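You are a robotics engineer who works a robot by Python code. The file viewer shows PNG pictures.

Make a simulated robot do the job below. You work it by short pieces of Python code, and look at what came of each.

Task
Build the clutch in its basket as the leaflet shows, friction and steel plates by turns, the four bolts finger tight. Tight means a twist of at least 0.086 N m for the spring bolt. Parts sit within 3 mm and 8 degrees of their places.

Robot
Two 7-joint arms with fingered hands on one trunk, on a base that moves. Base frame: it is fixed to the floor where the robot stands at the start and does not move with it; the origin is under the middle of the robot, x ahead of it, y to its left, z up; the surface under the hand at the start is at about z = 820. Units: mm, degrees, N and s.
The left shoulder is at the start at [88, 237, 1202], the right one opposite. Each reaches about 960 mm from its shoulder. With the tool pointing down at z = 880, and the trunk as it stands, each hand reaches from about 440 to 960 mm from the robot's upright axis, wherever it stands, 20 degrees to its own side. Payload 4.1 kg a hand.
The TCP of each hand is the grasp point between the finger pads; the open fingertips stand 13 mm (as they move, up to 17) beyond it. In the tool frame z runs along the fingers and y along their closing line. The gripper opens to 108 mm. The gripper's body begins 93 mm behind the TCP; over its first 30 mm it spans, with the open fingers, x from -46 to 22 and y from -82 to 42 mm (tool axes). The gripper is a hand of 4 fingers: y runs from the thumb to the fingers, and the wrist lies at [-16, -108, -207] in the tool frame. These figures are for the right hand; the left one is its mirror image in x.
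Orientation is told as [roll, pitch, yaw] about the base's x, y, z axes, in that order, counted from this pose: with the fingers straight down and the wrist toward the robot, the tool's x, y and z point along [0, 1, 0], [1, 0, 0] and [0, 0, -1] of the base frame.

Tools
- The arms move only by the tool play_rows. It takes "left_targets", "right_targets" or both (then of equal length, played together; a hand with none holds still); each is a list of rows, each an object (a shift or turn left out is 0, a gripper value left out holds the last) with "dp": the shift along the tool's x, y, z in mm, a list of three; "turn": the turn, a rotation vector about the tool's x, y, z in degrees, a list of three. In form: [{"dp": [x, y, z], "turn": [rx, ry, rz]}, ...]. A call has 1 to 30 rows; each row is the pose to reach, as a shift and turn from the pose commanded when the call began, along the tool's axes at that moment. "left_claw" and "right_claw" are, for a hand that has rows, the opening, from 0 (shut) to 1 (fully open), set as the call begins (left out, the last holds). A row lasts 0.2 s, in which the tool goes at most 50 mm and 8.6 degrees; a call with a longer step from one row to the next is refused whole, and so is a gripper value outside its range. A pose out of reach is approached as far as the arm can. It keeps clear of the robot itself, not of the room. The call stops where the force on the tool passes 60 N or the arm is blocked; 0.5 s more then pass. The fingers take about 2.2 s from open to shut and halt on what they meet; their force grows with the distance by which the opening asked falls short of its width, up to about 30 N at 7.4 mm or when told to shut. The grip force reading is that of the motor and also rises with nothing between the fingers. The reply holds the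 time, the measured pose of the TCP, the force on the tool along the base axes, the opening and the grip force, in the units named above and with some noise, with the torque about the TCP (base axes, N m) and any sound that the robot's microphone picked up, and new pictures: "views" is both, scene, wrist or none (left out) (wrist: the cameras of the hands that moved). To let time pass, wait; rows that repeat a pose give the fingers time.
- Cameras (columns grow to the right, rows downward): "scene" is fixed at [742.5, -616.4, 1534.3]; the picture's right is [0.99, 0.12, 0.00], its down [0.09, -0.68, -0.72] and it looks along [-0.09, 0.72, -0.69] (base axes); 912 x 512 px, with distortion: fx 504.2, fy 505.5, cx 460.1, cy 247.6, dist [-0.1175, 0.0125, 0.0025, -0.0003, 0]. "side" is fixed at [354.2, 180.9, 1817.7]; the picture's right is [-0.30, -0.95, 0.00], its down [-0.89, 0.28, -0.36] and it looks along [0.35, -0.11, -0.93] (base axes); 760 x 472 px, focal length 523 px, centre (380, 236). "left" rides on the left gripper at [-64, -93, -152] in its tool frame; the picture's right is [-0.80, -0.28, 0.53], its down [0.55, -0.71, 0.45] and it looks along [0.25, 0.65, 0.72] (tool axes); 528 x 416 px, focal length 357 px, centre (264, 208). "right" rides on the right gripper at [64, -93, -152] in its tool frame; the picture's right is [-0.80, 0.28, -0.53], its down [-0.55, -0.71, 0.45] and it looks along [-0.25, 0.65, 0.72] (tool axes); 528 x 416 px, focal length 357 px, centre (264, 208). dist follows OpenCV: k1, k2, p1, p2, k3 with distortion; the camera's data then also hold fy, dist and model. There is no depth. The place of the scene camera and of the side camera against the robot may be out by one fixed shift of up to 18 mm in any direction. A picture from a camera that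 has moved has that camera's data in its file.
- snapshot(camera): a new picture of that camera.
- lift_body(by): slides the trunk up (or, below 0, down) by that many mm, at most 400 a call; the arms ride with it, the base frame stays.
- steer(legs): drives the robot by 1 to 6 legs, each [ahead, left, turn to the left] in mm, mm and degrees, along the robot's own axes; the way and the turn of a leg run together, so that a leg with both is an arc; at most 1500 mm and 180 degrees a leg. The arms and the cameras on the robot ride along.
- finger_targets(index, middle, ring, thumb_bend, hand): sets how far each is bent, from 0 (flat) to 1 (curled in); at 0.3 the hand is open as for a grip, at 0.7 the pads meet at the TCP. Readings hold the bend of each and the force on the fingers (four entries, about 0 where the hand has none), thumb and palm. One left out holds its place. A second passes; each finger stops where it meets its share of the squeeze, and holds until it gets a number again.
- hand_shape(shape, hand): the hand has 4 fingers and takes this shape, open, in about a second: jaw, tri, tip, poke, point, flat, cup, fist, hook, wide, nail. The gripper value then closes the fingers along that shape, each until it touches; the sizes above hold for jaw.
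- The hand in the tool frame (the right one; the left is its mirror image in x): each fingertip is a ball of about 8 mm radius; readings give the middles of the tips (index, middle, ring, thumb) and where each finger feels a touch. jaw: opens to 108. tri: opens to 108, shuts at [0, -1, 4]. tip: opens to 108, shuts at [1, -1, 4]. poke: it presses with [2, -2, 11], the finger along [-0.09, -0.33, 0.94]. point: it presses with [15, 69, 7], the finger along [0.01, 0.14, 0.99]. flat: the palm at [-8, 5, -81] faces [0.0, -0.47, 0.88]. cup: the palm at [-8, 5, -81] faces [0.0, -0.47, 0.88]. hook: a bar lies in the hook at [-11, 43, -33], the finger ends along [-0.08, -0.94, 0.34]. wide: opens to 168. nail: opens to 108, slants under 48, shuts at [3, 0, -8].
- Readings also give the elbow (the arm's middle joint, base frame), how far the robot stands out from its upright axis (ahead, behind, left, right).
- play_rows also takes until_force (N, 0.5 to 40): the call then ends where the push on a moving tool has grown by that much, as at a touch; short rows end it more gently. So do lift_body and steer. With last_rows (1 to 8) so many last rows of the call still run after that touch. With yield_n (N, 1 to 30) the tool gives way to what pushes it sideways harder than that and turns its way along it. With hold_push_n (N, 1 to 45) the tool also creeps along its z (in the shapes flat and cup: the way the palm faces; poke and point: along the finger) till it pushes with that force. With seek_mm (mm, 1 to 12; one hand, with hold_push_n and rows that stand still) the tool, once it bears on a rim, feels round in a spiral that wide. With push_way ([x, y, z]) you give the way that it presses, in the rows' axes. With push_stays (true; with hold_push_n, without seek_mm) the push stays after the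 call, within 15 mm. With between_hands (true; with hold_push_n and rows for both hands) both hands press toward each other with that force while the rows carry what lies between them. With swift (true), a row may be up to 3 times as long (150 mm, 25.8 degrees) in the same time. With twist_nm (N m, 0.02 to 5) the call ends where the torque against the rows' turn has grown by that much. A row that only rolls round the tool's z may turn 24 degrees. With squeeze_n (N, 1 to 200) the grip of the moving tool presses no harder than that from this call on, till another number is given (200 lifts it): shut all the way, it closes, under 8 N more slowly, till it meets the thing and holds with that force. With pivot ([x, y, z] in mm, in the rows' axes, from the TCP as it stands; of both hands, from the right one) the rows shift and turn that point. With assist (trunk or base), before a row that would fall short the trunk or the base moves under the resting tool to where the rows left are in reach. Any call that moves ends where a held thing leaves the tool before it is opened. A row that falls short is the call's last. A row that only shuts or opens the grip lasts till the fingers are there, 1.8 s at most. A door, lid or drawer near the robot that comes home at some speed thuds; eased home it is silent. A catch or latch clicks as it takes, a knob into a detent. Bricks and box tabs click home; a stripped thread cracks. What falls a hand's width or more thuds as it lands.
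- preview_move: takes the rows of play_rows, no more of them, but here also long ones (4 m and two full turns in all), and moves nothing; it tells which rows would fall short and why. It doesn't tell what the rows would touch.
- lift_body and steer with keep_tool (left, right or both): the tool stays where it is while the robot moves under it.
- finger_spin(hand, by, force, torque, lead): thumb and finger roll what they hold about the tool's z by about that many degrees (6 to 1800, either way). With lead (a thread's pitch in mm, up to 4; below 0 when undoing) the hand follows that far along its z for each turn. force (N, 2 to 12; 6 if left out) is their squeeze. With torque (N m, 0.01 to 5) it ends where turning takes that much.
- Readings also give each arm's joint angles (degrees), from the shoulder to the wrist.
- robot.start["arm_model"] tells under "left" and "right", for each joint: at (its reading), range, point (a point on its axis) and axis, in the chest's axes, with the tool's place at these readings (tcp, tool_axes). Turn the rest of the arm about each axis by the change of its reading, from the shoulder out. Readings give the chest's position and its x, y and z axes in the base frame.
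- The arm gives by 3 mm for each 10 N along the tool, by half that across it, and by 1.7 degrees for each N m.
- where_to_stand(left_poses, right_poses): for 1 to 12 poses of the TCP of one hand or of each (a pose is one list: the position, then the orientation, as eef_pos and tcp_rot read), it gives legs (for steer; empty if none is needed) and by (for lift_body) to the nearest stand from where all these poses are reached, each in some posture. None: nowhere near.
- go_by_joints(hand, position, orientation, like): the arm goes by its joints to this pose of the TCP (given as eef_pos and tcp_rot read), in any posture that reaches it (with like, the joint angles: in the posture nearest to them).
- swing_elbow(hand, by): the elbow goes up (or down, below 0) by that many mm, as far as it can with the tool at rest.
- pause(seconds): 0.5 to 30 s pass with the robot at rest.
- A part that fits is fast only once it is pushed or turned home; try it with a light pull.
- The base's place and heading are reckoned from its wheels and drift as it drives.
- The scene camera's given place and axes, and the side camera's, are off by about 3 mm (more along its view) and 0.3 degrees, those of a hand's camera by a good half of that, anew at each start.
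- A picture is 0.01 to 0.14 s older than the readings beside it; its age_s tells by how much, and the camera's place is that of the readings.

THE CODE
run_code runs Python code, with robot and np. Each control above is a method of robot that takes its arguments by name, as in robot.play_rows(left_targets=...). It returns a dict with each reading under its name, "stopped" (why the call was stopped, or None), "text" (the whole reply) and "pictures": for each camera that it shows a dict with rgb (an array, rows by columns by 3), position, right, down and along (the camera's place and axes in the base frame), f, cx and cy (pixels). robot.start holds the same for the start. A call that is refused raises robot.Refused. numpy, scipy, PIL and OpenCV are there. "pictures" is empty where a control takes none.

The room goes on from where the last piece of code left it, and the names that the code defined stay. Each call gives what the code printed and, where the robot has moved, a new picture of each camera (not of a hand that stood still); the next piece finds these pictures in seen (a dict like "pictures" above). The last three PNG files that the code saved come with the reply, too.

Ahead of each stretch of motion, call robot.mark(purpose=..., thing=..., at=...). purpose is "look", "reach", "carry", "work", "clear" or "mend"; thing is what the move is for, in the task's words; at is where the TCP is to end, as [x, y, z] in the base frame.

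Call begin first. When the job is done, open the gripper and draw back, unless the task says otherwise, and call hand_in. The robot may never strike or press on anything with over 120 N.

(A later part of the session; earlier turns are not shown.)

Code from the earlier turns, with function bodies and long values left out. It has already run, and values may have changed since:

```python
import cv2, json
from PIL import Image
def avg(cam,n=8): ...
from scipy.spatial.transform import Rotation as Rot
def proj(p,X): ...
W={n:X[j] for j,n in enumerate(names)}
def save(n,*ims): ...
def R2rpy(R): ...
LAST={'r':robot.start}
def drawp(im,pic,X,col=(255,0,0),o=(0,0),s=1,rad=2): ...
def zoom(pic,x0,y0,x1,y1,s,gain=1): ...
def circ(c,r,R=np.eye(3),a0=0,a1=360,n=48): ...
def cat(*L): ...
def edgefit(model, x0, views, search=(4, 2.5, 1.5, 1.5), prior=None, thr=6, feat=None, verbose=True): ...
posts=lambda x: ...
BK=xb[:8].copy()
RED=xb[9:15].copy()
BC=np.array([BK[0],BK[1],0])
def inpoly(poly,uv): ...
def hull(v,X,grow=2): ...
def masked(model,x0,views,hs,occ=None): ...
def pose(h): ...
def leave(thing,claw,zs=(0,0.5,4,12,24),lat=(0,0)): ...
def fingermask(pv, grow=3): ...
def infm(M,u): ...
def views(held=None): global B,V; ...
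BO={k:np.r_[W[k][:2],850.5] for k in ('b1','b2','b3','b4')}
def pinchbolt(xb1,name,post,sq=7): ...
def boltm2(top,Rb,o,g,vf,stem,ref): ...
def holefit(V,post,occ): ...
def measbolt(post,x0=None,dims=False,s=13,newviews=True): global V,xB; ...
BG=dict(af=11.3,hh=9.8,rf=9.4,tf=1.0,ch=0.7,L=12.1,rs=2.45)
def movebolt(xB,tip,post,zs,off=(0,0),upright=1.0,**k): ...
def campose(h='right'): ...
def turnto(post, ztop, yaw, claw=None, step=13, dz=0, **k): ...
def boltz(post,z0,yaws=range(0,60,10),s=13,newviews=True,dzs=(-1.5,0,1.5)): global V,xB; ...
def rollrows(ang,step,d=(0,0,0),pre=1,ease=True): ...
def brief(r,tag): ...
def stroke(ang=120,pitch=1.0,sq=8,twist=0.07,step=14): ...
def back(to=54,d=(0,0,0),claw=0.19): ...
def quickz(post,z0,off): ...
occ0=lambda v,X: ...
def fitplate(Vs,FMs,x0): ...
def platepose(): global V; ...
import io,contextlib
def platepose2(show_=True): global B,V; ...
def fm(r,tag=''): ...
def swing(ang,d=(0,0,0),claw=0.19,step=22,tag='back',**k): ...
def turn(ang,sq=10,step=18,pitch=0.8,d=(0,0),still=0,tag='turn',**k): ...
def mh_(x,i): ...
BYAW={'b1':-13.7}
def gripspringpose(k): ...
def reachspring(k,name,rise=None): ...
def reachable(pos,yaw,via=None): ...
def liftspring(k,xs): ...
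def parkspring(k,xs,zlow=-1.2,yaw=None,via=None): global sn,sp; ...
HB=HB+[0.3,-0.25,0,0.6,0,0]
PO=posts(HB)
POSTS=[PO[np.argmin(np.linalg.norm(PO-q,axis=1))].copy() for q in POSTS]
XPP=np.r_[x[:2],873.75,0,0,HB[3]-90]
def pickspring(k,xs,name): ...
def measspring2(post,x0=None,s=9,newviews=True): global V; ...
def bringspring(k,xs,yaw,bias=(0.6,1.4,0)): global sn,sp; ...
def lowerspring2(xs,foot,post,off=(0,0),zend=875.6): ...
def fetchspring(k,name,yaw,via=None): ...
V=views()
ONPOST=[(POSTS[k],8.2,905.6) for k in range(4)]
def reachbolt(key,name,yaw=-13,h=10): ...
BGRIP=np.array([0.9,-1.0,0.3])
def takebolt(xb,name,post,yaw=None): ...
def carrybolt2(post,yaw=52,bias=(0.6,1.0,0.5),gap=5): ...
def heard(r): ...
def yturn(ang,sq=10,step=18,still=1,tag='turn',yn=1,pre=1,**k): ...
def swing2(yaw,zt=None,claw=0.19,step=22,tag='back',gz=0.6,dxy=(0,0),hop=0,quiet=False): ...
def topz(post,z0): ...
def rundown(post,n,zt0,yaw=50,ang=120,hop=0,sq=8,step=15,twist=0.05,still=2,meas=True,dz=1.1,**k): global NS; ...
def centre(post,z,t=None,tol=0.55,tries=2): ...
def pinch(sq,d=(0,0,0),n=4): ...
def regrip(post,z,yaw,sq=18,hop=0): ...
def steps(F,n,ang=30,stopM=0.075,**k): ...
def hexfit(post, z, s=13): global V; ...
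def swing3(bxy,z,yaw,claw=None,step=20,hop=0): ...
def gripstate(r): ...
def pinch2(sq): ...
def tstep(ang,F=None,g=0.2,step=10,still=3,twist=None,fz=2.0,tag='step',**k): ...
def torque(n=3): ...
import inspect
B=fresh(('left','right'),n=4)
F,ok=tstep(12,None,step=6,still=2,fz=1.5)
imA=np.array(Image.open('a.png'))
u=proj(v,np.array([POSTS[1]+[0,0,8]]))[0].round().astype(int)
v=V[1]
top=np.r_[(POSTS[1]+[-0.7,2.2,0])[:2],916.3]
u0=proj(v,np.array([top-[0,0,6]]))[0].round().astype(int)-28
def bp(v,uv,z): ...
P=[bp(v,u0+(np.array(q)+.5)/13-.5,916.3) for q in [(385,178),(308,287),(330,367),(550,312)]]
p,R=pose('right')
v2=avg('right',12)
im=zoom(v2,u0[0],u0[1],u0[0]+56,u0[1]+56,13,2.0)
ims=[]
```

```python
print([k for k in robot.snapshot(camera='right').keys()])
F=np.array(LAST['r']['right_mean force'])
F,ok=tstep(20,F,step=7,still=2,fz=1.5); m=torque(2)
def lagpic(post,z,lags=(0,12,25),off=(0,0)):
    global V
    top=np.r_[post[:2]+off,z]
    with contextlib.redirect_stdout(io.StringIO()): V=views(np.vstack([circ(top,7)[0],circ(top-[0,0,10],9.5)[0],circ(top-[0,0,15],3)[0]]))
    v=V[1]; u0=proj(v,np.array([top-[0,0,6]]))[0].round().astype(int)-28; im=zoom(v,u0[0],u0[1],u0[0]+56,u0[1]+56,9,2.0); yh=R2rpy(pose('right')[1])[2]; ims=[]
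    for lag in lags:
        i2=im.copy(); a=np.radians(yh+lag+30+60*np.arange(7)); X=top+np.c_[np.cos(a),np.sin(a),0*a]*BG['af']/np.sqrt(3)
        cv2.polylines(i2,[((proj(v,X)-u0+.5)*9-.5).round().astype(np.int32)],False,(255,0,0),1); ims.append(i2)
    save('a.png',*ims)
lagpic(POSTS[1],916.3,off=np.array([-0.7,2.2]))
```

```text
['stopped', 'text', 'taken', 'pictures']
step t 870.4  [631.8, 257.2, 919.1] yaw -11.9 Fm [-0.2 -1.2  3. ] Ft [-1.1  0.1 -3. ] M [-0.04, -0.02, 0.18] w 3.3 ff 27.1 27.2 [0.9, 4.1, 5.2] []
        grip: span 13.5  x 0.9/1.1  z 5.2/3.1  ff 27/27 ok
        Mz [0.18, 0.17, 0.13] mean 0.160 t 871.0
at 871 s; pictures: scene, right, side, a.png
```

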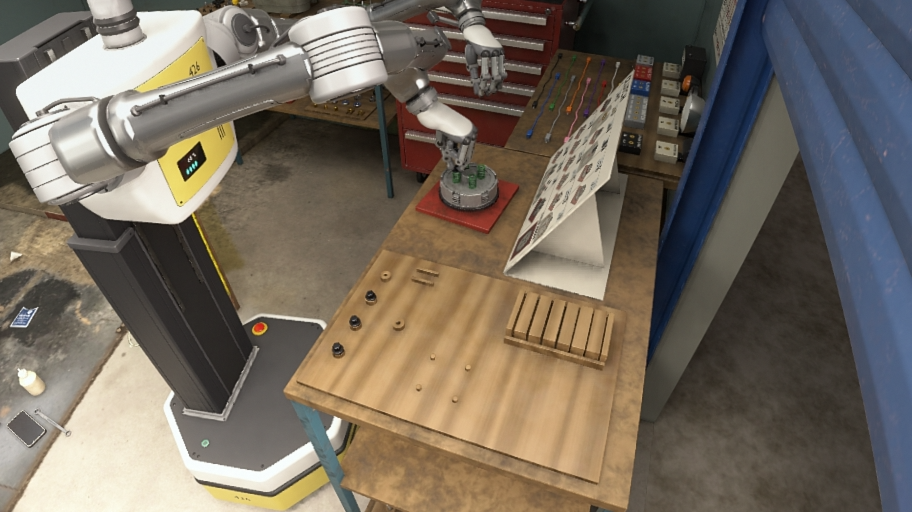

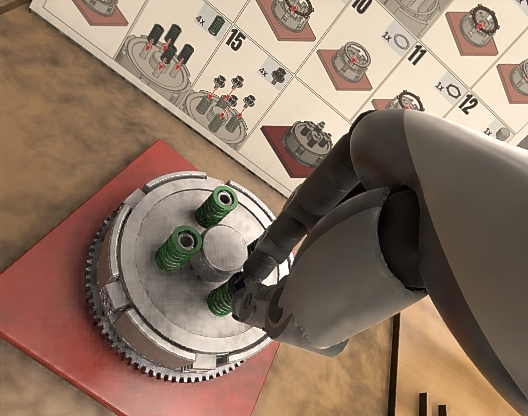

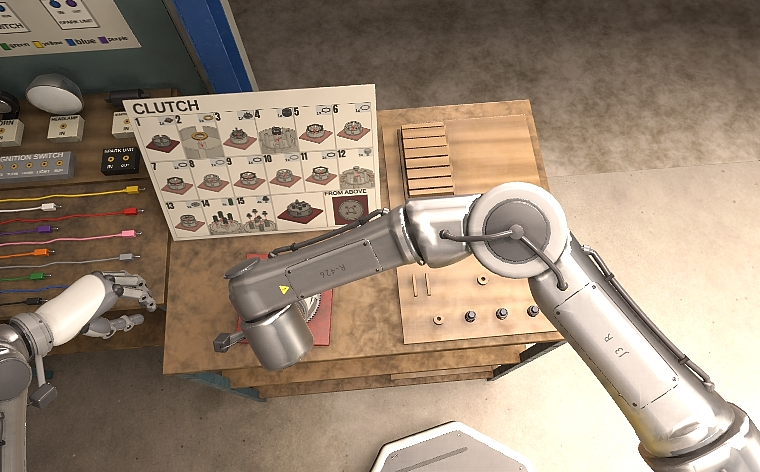

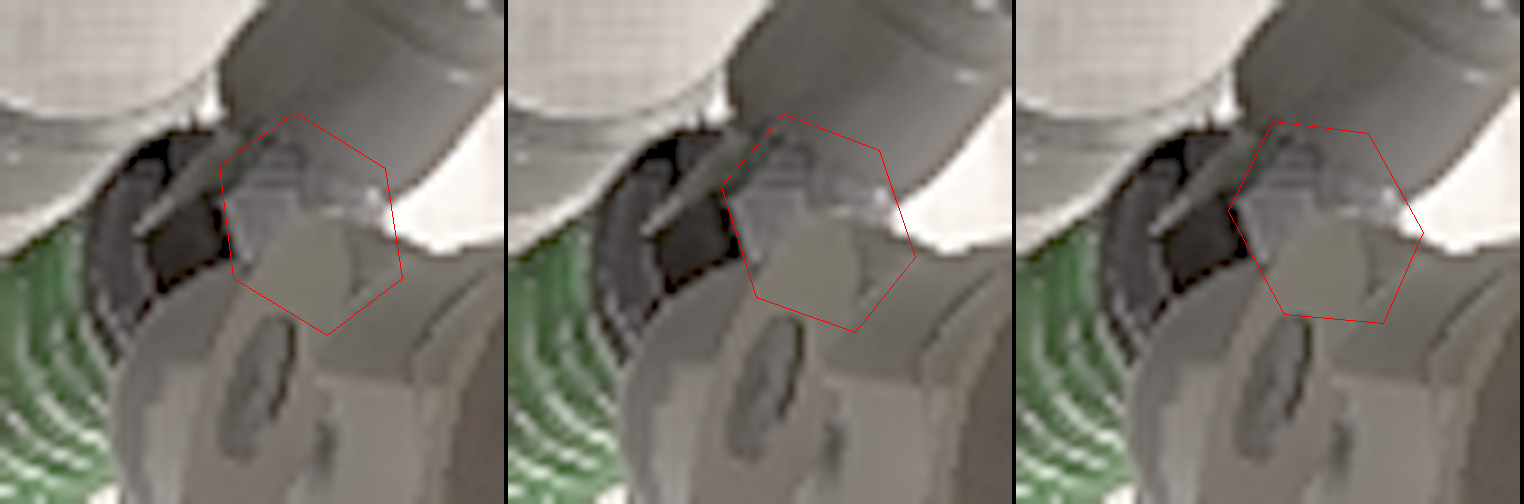

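```python
r=leave('spring bolt 1',0.22,zs=(0,0,1,6,16))
print(heard(r))
V=views(np.vstack([circ(POSTS[1]+[0,2,13.4],7)[0],circ(POSTS[1]+[0,2,3.4],9.6)[0]]))
FM=fingermask(B['right'],1)
for k in (0,2,3):
    print(k,holefit(V,POSTS[k],lambda i,X,u:infm(FM,u) if i==1 else np.zeros(len(u),bool)).round(2).tolist())
print(HB,POSTS,ONPOST)
ims=[]
for v in V:
    u=proj(v,np.array([BC+[0,0,903]]))[0].round().astype(int); b=(u[0]-60,u[1]-60,u[0]+60,u[1]+60); im=zoom(v,*b,6.5,1.5)
    for k in range(4): drawp(im,v,cat(circ(POSTS[k],4.5,n=16),circ(POSTS[k],2.75,n=12))[0],(255,255,0),b[:2],6.5,1)
    ims.append(im)
save('a.png',*ims)
```

```text
t 873.3 stop None | right [633.1, 257.7, 935.8] [0.2, 0.0, -12.1] F [0.3, 0.0, 0.9] M [-0.02, 0.02, 0.04] w 25.8 gf 0.0 [0.0, 0.0, 0.0, 0.1, 0.0, 0.1]
    ["right joints allow a turn about the tool's z of: [70.0, -80.0]"]
[]
reg [[-0.5, -3.4, -0.1], [-0.4, -2.4, -0.5]] [235, 221]
0 [[-0.18, -1.04], [-0.15, -0.22]]
2 [[0.06, 0.97], [0.65, -1.31]]
3 [[0.81, 0.09], [0.95, 0.39]]
[655.79465876 269.05096803 853.69847136  72.28128989   0.           0.        ] [array([668.56075509, 243.84537796, 902.89847136]), array([630.66379979, 256.49711466, 902.89847136]), array([680.59606803, 281.90259158, 902.89847136]), array([643.10768011, 294.25582289, 902.89847136])] [(array([668.56075509, 243.84537796, 902.89847136]), 8.2, 905.6), (array([630.66379979, 256.49711466, 902.89847136]), 8.2, 905.6), (array([680.59606803, 281.90259158, 902.89847136]), 8.2, 905.6), (array([643.10768011, 294.25582289, 902.89847136]), 8.2, 905.6)]
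at 873 s; pictures: scene, right, side, a.png
```

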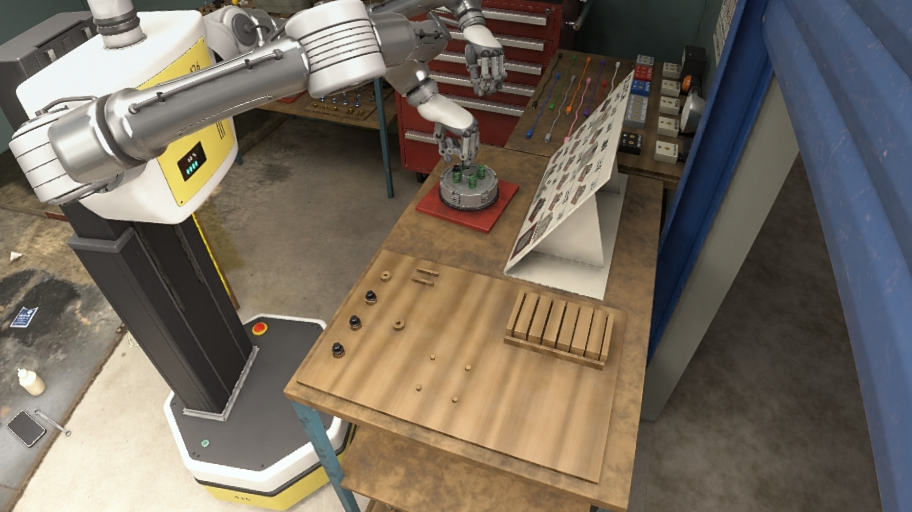

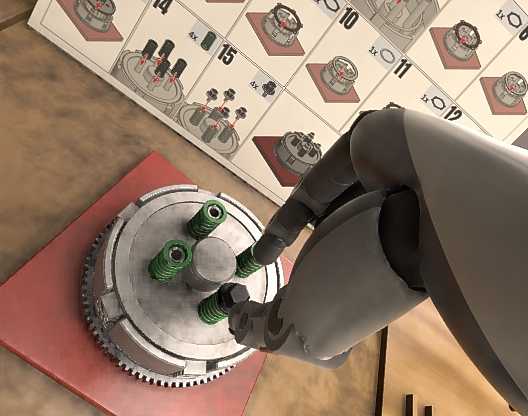

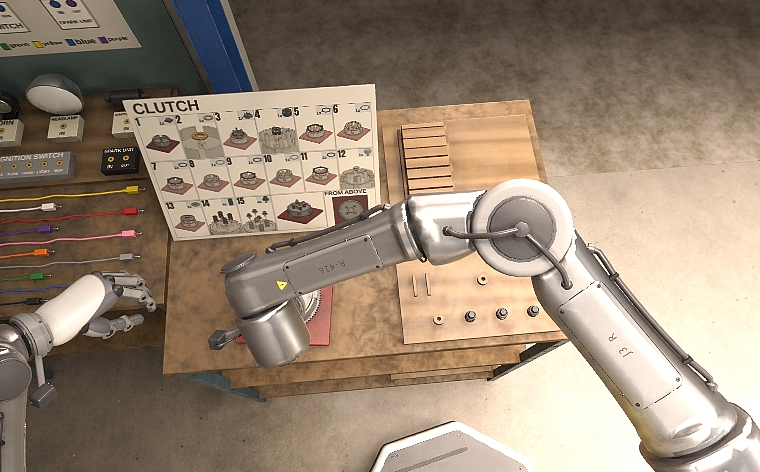

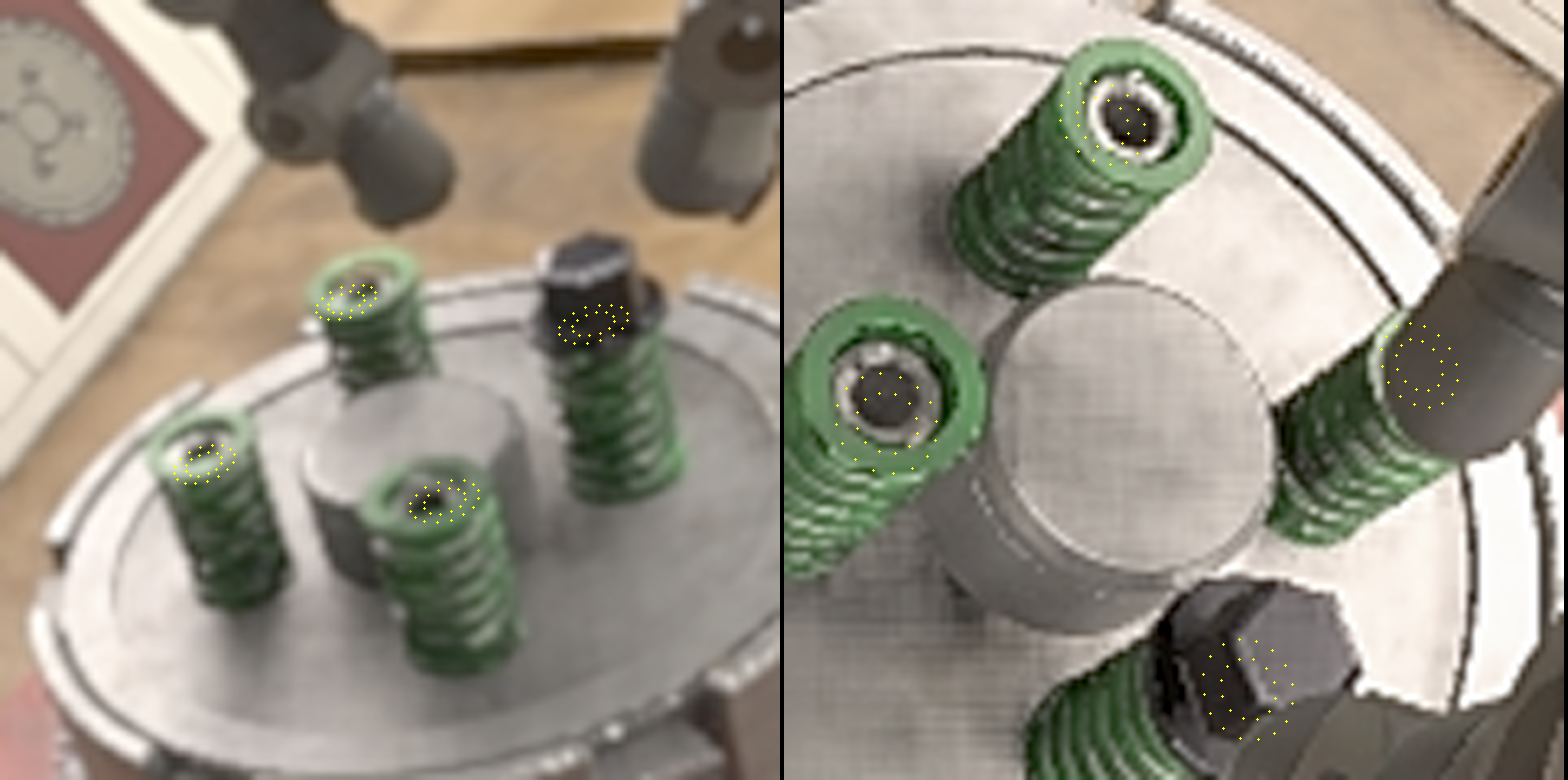

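```python
POSTS_old=[p.copy() for p in POSTS]
def rotposts(a,d=(0,0),P=None):
    P=POSTS_old if P is None else P; c=np.r_[HB[:2],0]; Q=Rot.from_euler('z',a,degrees=True).as_matrix()
    return [c+Q@(p-c)+[d[0],d[1],0] for p in P]
def fitposts(V,ks,a0=-3.5,occ=None,P=None):
    FM=fingermask(B['right'],1); out=[]
    def m(x,i):
        Pn=rotposts(x[0],x[1:3],P); return cat(*[c for k in ks[i] for c in (circ(Pn[k],2.75,n=20),circ(Pn[k],4.5,n=20))])
    P0=rotposts(a0,P=P)
    def oc(i,X,u):
        ins=np.zeros(len(u),bool)
        for k in ks[i]: ins|=inpoly(hull(V[i],circ(P0[k]*[1,1,0]+[0,0,905.6],5.3)[0],0),u)
        return ~ins|(infm(FM,u) if i==1 else False)
    x0=np.array([a0,0,0.]); mm=masked(m,x0,V,['x','x'],oc); x=edgefit(mm,x0,V,search=(2,1.5,1.2),prior=(3,.6,.6),verbose=False); return x
for a0 in (-2.5,-3.5,-4.5): x=fitposts(V,[(0,2,3),(2,3)],a0); print(x.round(2))
x=fitposts(V,[(0,2,3),(2,3)],-3.8); Pn=rotposts(x[0],x[1:3]); print([p.round(2) for p in Pn])
ims=[]
for v in V:
    u=proj(v,np.array([BC+[0,0,903]]))[0].round().astype(int); b=(u[0]-60,u[1]-60,u[0]+60,u[1]+60); im=zoom(v,*b,6.5,1.5)
    for k in range(4): drawp(im,v,cat(circ(Pn[k],4.5,n=16),circ(Pn[k],2.75,n=12))[0],(255,255,0),b[:2],6.5,1)
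    ims.append(im)
save('a.png',*ims)
```

```text
[-5.03  0.29 -0.39]
[-5.17  0.26 -0.42]
[-5.22  0.25 -0.45]
[array([666.5 , 242.39, 902.9 ]), array([629.89, 258.39, 902.9 ]), array([681.9 , 279.21, 902.9 ]), array([645.68, 294.88, 902.9 ])]
at 873 s; pictures: a.png
```

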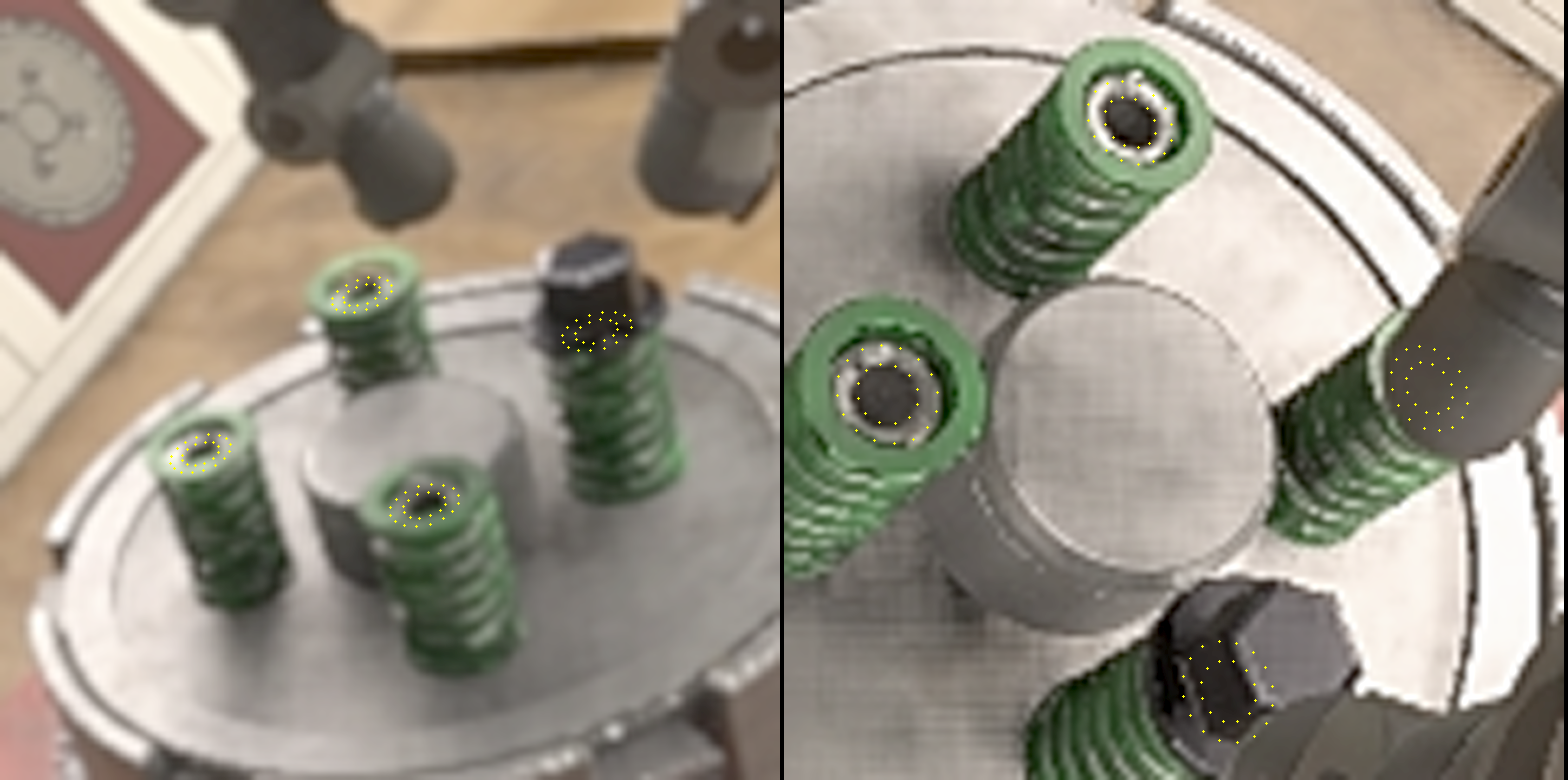

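```python
HB_old=HB.copy(); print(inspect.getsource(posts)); print('PO',PO,'XPP',XPP,'BK',BK,'RED',RED)
import os,glob
print(sorted(glob.glob('*.png'),key=os.path.getmtime))
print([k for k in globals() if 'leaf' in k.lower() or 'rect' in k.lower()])
print(W.keys())
```

```text
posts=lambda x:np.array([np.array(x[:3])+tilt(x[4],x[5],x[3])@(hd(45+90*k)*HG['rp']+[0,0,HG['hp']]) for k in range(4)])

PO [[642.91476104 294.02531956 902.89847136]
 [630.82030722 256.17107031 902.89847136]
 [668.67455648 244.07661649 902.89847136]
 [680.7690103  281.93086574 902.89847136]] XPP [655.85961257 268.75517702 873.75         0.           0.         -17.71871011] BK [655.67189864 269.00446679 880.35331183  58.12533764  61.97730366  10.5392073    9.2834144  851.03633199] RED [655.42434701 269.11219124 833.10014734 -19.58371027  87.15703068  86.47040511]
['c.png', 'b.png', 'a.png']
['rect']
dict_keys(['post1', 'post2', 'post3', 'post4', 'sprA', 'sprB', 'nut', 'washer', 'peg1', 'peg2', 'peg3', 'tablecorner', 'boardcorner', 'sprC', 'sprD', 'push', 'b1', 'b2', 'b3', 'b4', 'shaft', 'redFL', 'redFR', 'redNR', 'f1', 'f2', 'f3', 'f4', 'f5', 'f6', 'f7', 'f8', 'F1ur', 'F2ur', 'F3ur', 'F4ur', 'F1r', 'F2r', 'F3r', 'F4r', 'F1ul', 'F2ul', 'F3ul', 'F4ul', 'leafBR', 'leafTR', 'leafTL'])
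at 873 s; pictures: none, as the robot has not moved
```

```python
L_=avg('left',10); S_=avg('side',10)
save('a.png',zoom(L_,270,60,400,180,7,1.0),zoom(S_,270,185,380,240,7,1.0))
```

```text
at 873 s; pictures: a.png
```

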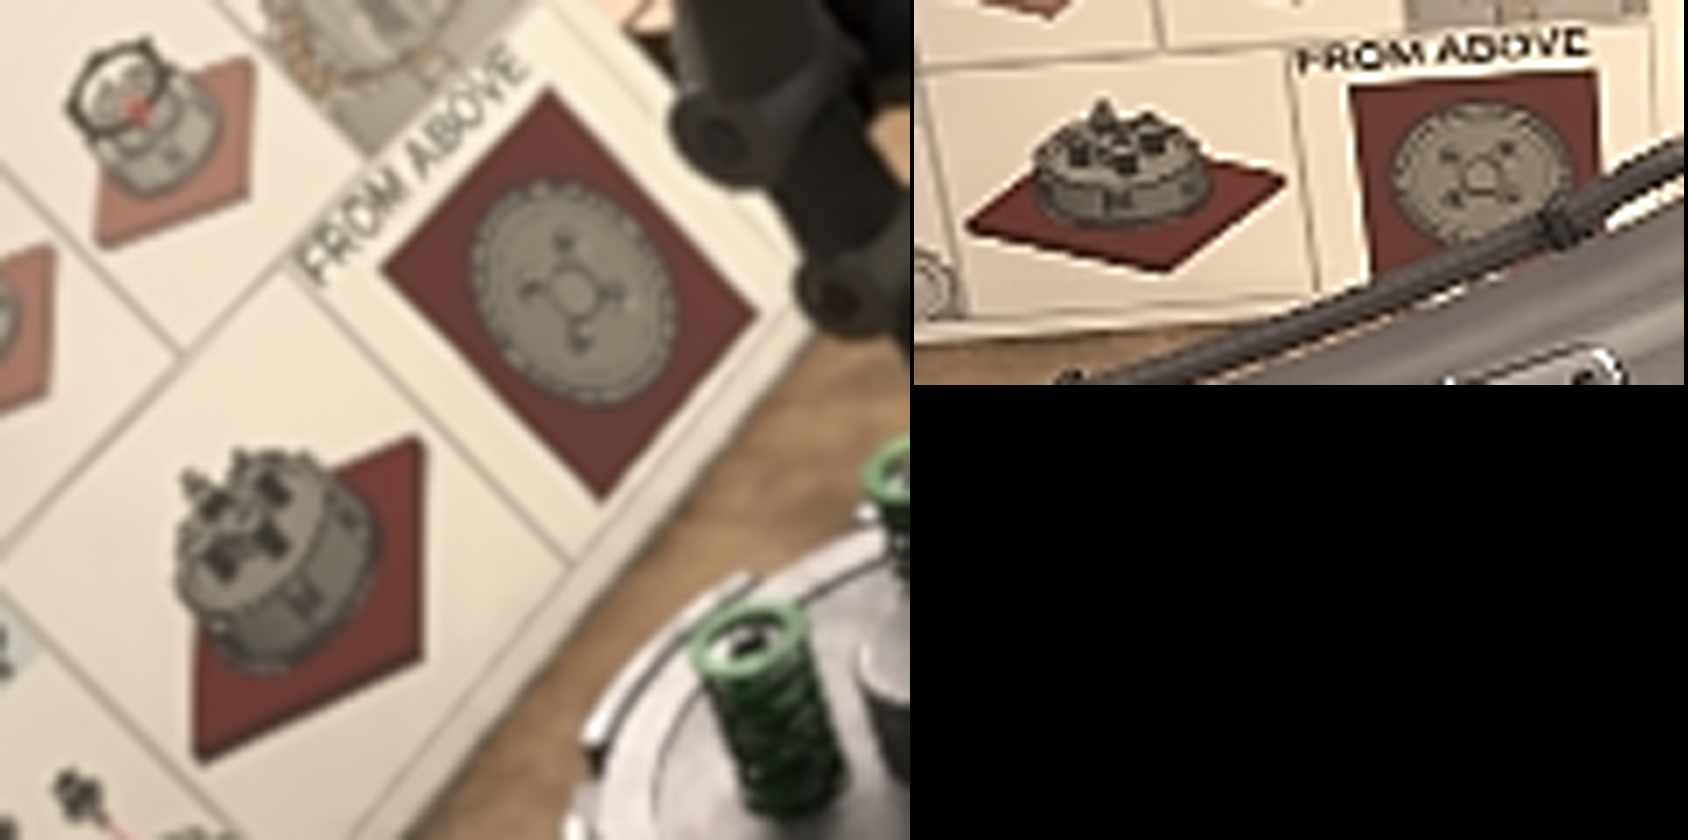

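```python
HB[3]=HB_old[3]-5.2; HB[:2]=HB_old[:2]+[0.1,-0.2]
POSTS=[p.copy() for p in Pn]; PO=posts(HB); XPP[5]=HB[3]-90
ONPOST=[(POSTS[k],9.6 if k==1 else 8.2,916.4 if k==1 else 905.6) for k in range(4)]
print(PO.round(1)); print(BO['b2'],BYAW,BGRIP)
xb=reachbolt('b2','spring bolt 2')
```

```text
[[645.3 294.9 902.9]
 [629.9 258.3 902.9]
 [666.5 242.8 902.9]
 [681.9 279.4 902.9]]
[515.34791097 -53.31261414 850.5       ] {'b1': -13.7} [ 0.9 -1.   0.3]
10 {'hand-leaflet': 177, 'hand-rack': 990, 'hand-table': -6, 'hand-lefthand': 158, 'hand-posts': 31}
every row is in reach
t 876.7 stop None | right [517.8, -54.9, 863.7] [-0.3, 0.0, -12.9] F [-0.1, 0.3, 0.5] M [0.01, 0.01, 0.04] w 27.4 gf 0.0 [0.0, 0.0, 0.1, 0.1, 0.0, 0.0]
    ["right joints allow a turn about the tool's z of: [270.0, -160.0]"]
[[0.3, 21.7, 3.9], [-8.7, -4.2, -51.5], [-27.3, -7.8, -59.6], [-1.3, -21.8, 3.2]] [102.4, 39.9, -110.6, 134.2, -129.3, 80.4, -42.2] [524.8, -266.1, 1292.4]
bolt [515.23 -53.74 852.8    0.     0.   -13.05] score 36.6 top in tool [ 0.96 -2.43 10.86]
at 877 s; pictures: scene, right, side, a.png
```

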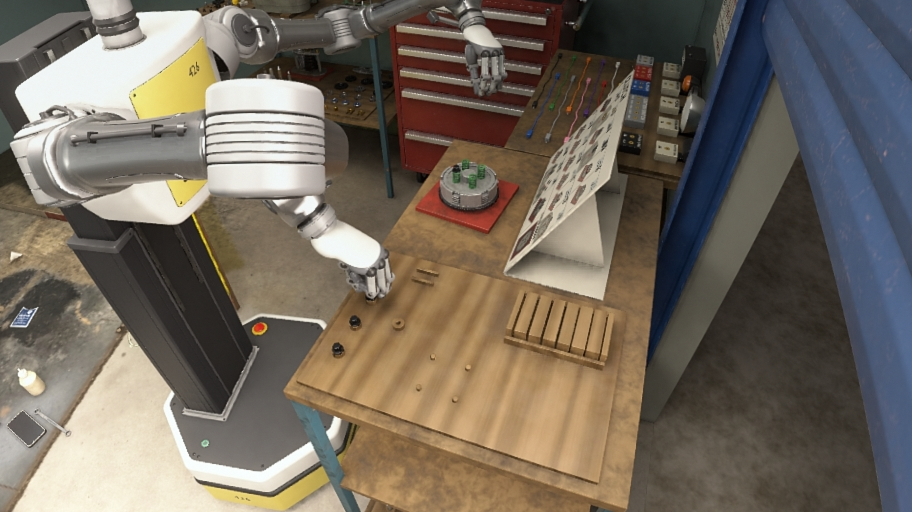

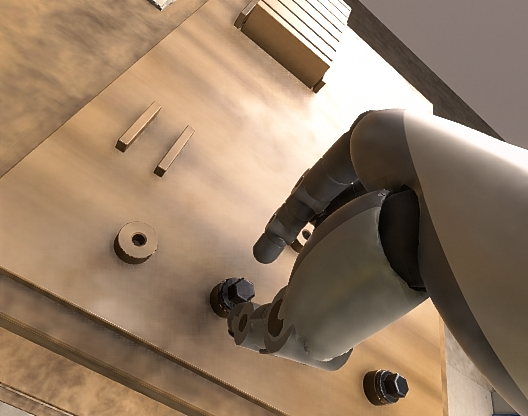

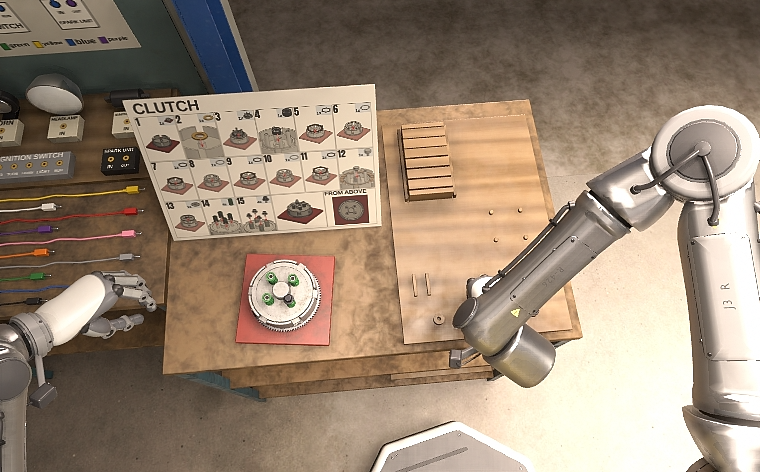

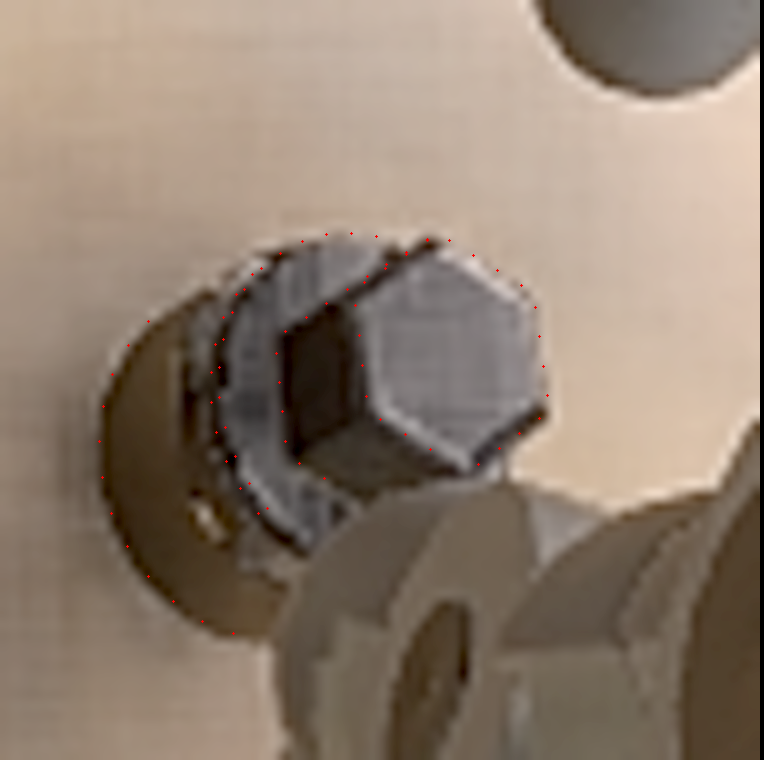

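```python
xb=takebolt(xb,'spring bolt 2',POSTS[3])
```

```text
t 878.0 stop None | right [516.0, -53.7, 852.9] [0.2, -0.2, -13.5] F [0.6, 0.0, -1.4] M [-0.04, -0.01, 0.01] w 27.4 gf 0.0 [0.0, 0.0, 0.0, 0.1, 0.1, 0.0]
    ["right joints allow a turn about the tool's z of: [260.0, -160.0]"]
bolt [515.47 -53.59 852.8    0.     0.    -9.95] score 33.9 top in tool [ 0.56 -0.44  0.33]
d [-0.34  0.56  0.23]
t 880.1 stop None | right [516.7, -56.3, 851.8] [0.2, -0.2, -13.5] F [0.1, 0.2, 0.1] M [0.02, 0.03, -0.01] w 9.8 gf 7.1 [6.2, 0.0, 0.0, 0.0, 6.2, 0.1]
    ["right joints allow a turn about the tool's z of: [260.0, -160.0]"]
[[1.0, 10.4, 3.7], [-9.0, -3.5, -61.0], [-26.8, -6.9, -69.1], [-0.4, -13.1, 3.2]]
top z in tool -0.12960697055037523
t 881.5 stop None | right [514.0, -56.0, 887.4] [0.3, -0.3, -13.5] F [0.3, -0.9, -0.6] M [0.0, -0.01, 0.04] w 9.5 gf 6.8 [6.3, 0.0, 0.0, 0.0, 6.3, 0.1]
    ["right joints allow a turn about the tool's z of: [270.0, -160.0]"]
[[1.0, 10.4, 3.7], [-9.3, -2.0, -63.1], [-26.8, -5.2, -71.3], [-0.4, -13.1, 3.2]]
bolt [514.37 -54.64 886.95   9.17   0.6  -14.04] score 36.8 top in tool [ 1.2  -0.91 -0.13]
at 881 s; pictures: scene, right, side, a.png
```

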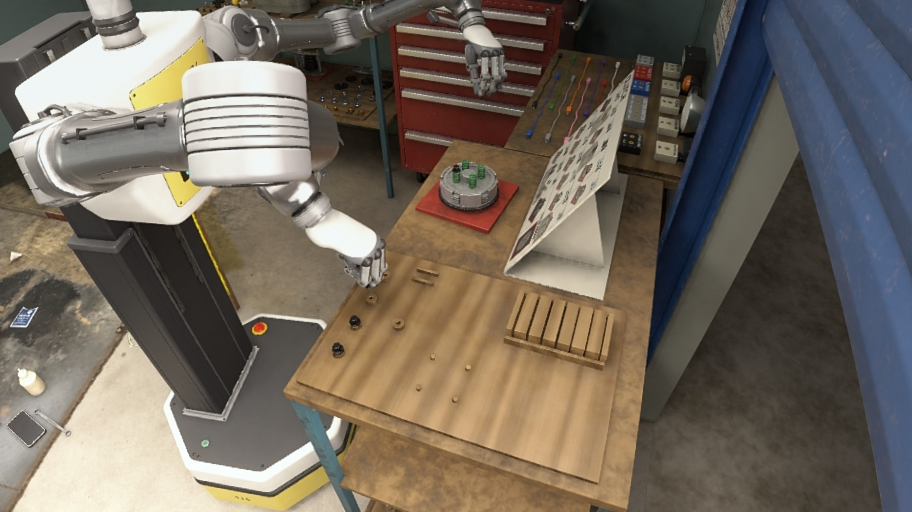

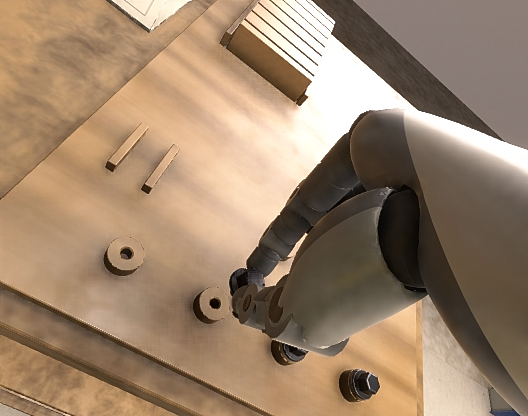

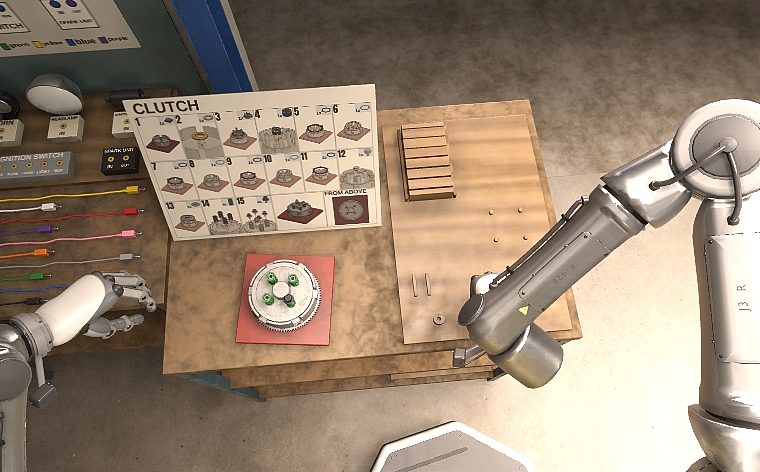

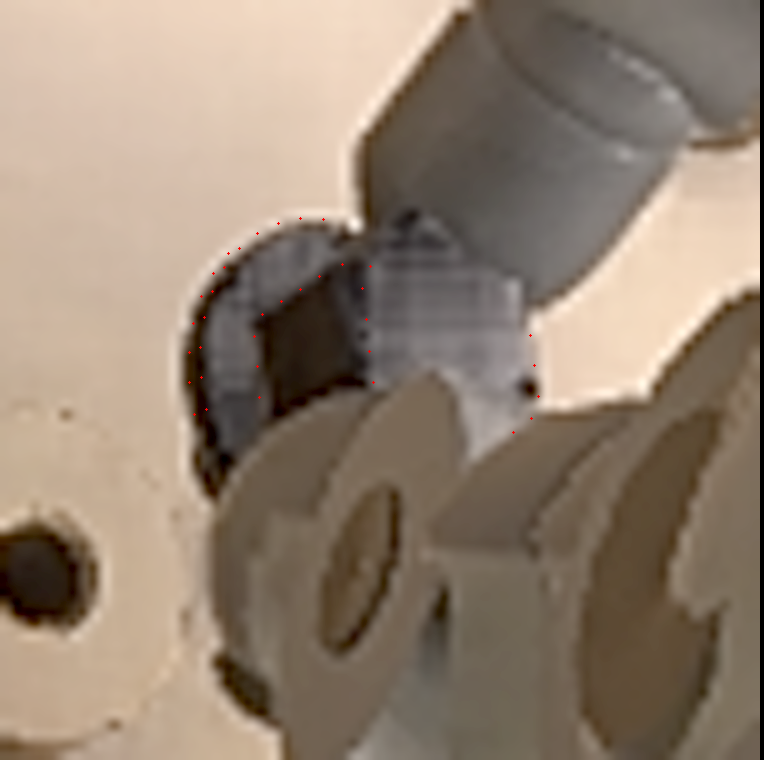

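```python
r=carrybolt2(POSTS[3],yaw=50); print(heard(r))
xB,tip=measbolt(POSTS[3])
```

```text
12 {'hand-leaflet': 175, 'hand-rack': 1023, 'hand-table': 30, 'hand-lefthand': 99, 'hand-posts': 21}
every row is in reach
t 884.8 stop None | right [646.5, 295.6, 934.2] [-0.2, 0.2, 49.9] F [-0.3, -0.5, 0.7] M [-0.01, 0.01, -0.05] w 9.5 gf 7.8 [6.2, 0.0, 0.0, 0.0, 6.3, 0.0]
    ["right joints allow a turn about the tool's z of: [80.0, -10.0]"]
[[1.0, 10.4, 3.7], [-9.3, -2.0, -63.1], [-26.8, -5.2, -71.3], [0.5, -11.9, 3.4]] [105.9, 15.4, -98.4, 75.9, -93.1, 37.3, -139.3] [538.1, -101.5, 1278.3]
[]
reg [[-0.3, -3.3, -0.1], [-1.6, -1.0, -0.5]] [211, 231]
x [644.8  297.39 931.95  -3.85   1.83  52.02] score 66.1
top [ -0.88   2.51 931.95] tip [ -1.6    0.98 909.12] top in tool [ 2.06 -0.28  0.3 ]
hole [[-0.3, 0.69], [-0.27, 0.12]]
at 885 s; pictures: scene, right, side, a.png
```

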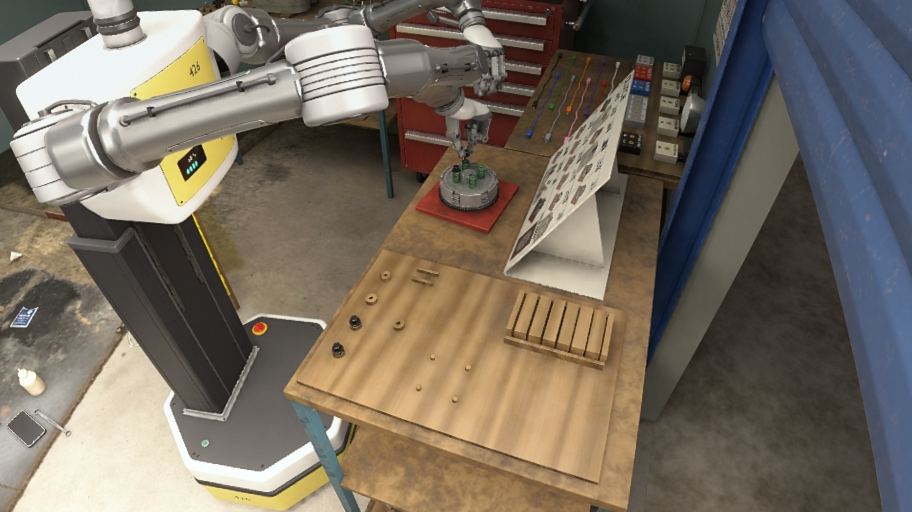

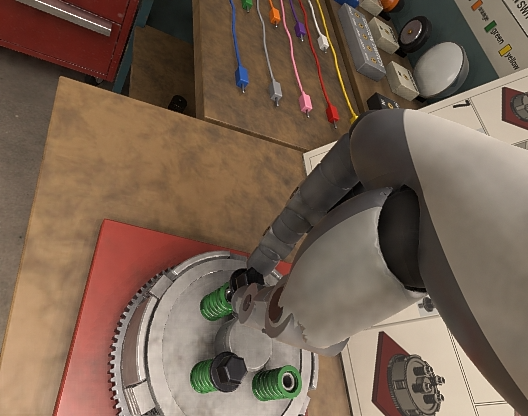

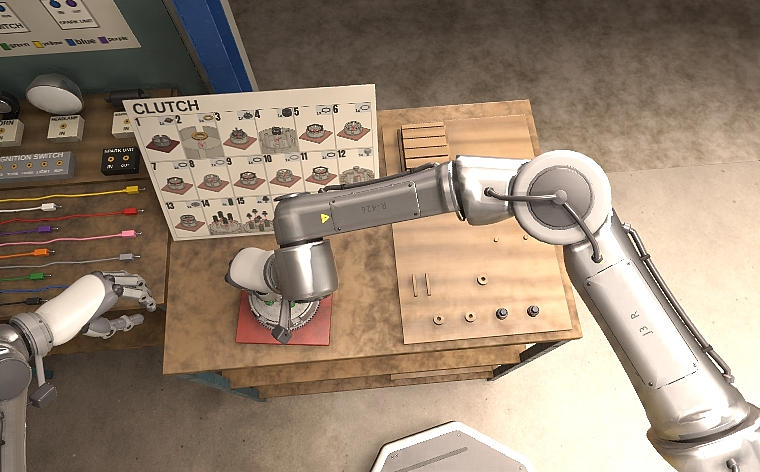

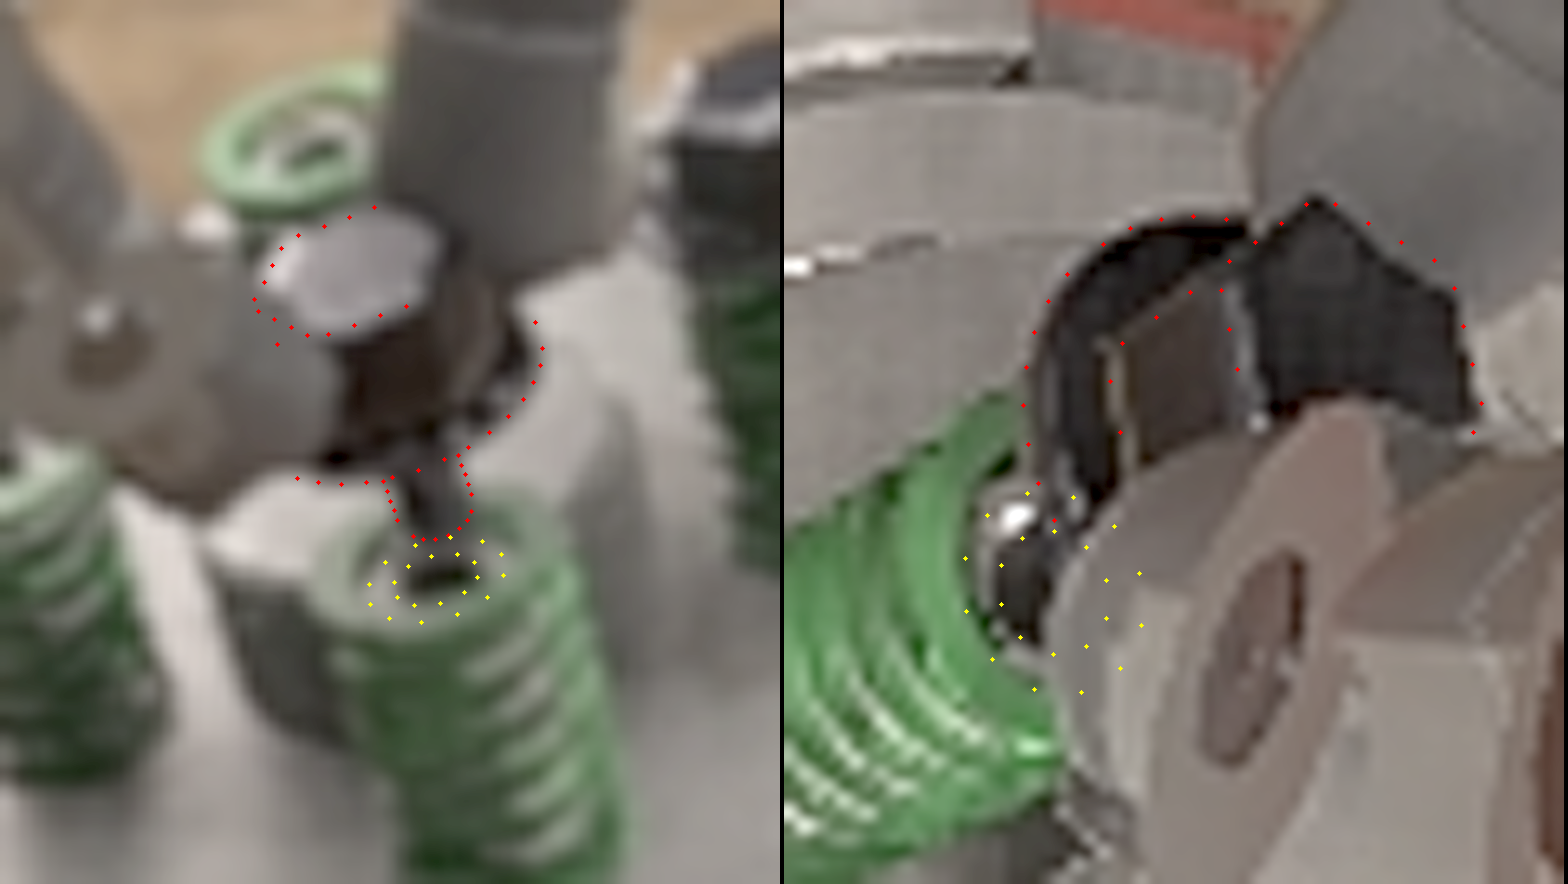

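```python
hoff=np.array([-0.3,0.3])
x0=movebolt(xB,tip,POSTS[3],(908,906.2,904.6),off=hoff,upright=0.4,until_force=2)
xB,tip=measbolt(POSTS[3],x0)
```

```text
t 885.7 stop None | right [648.1, 294.5, 930.1] [0.4, -1.4, 49.8] F [0.8, 0.1, -0.5] M [0.03, 0.01, -0.02] w 9.5 gf 7.2 [6.2, 0.2, 0.0, 0.0, 6.3, 0.0]
    ["right joints allow a turn about the tool's z of: [90.0, -10.0]"]
moved [ 1.13 -1.54 -3.66]
reg [[-0.4, -3.2, -0.1], [-1.2, -0.2, -1.2]] [210, 229]
x [646.3  294.85 927.28   4.89   4.28  54.38] score 64.1
top [  0.62  -0.04 927.28] tip [ -1.09   1.92 904.52] top in tool [ 0.92 -1.63  0.65]
at 886 s; pictures: scene, right, side, a.png
```

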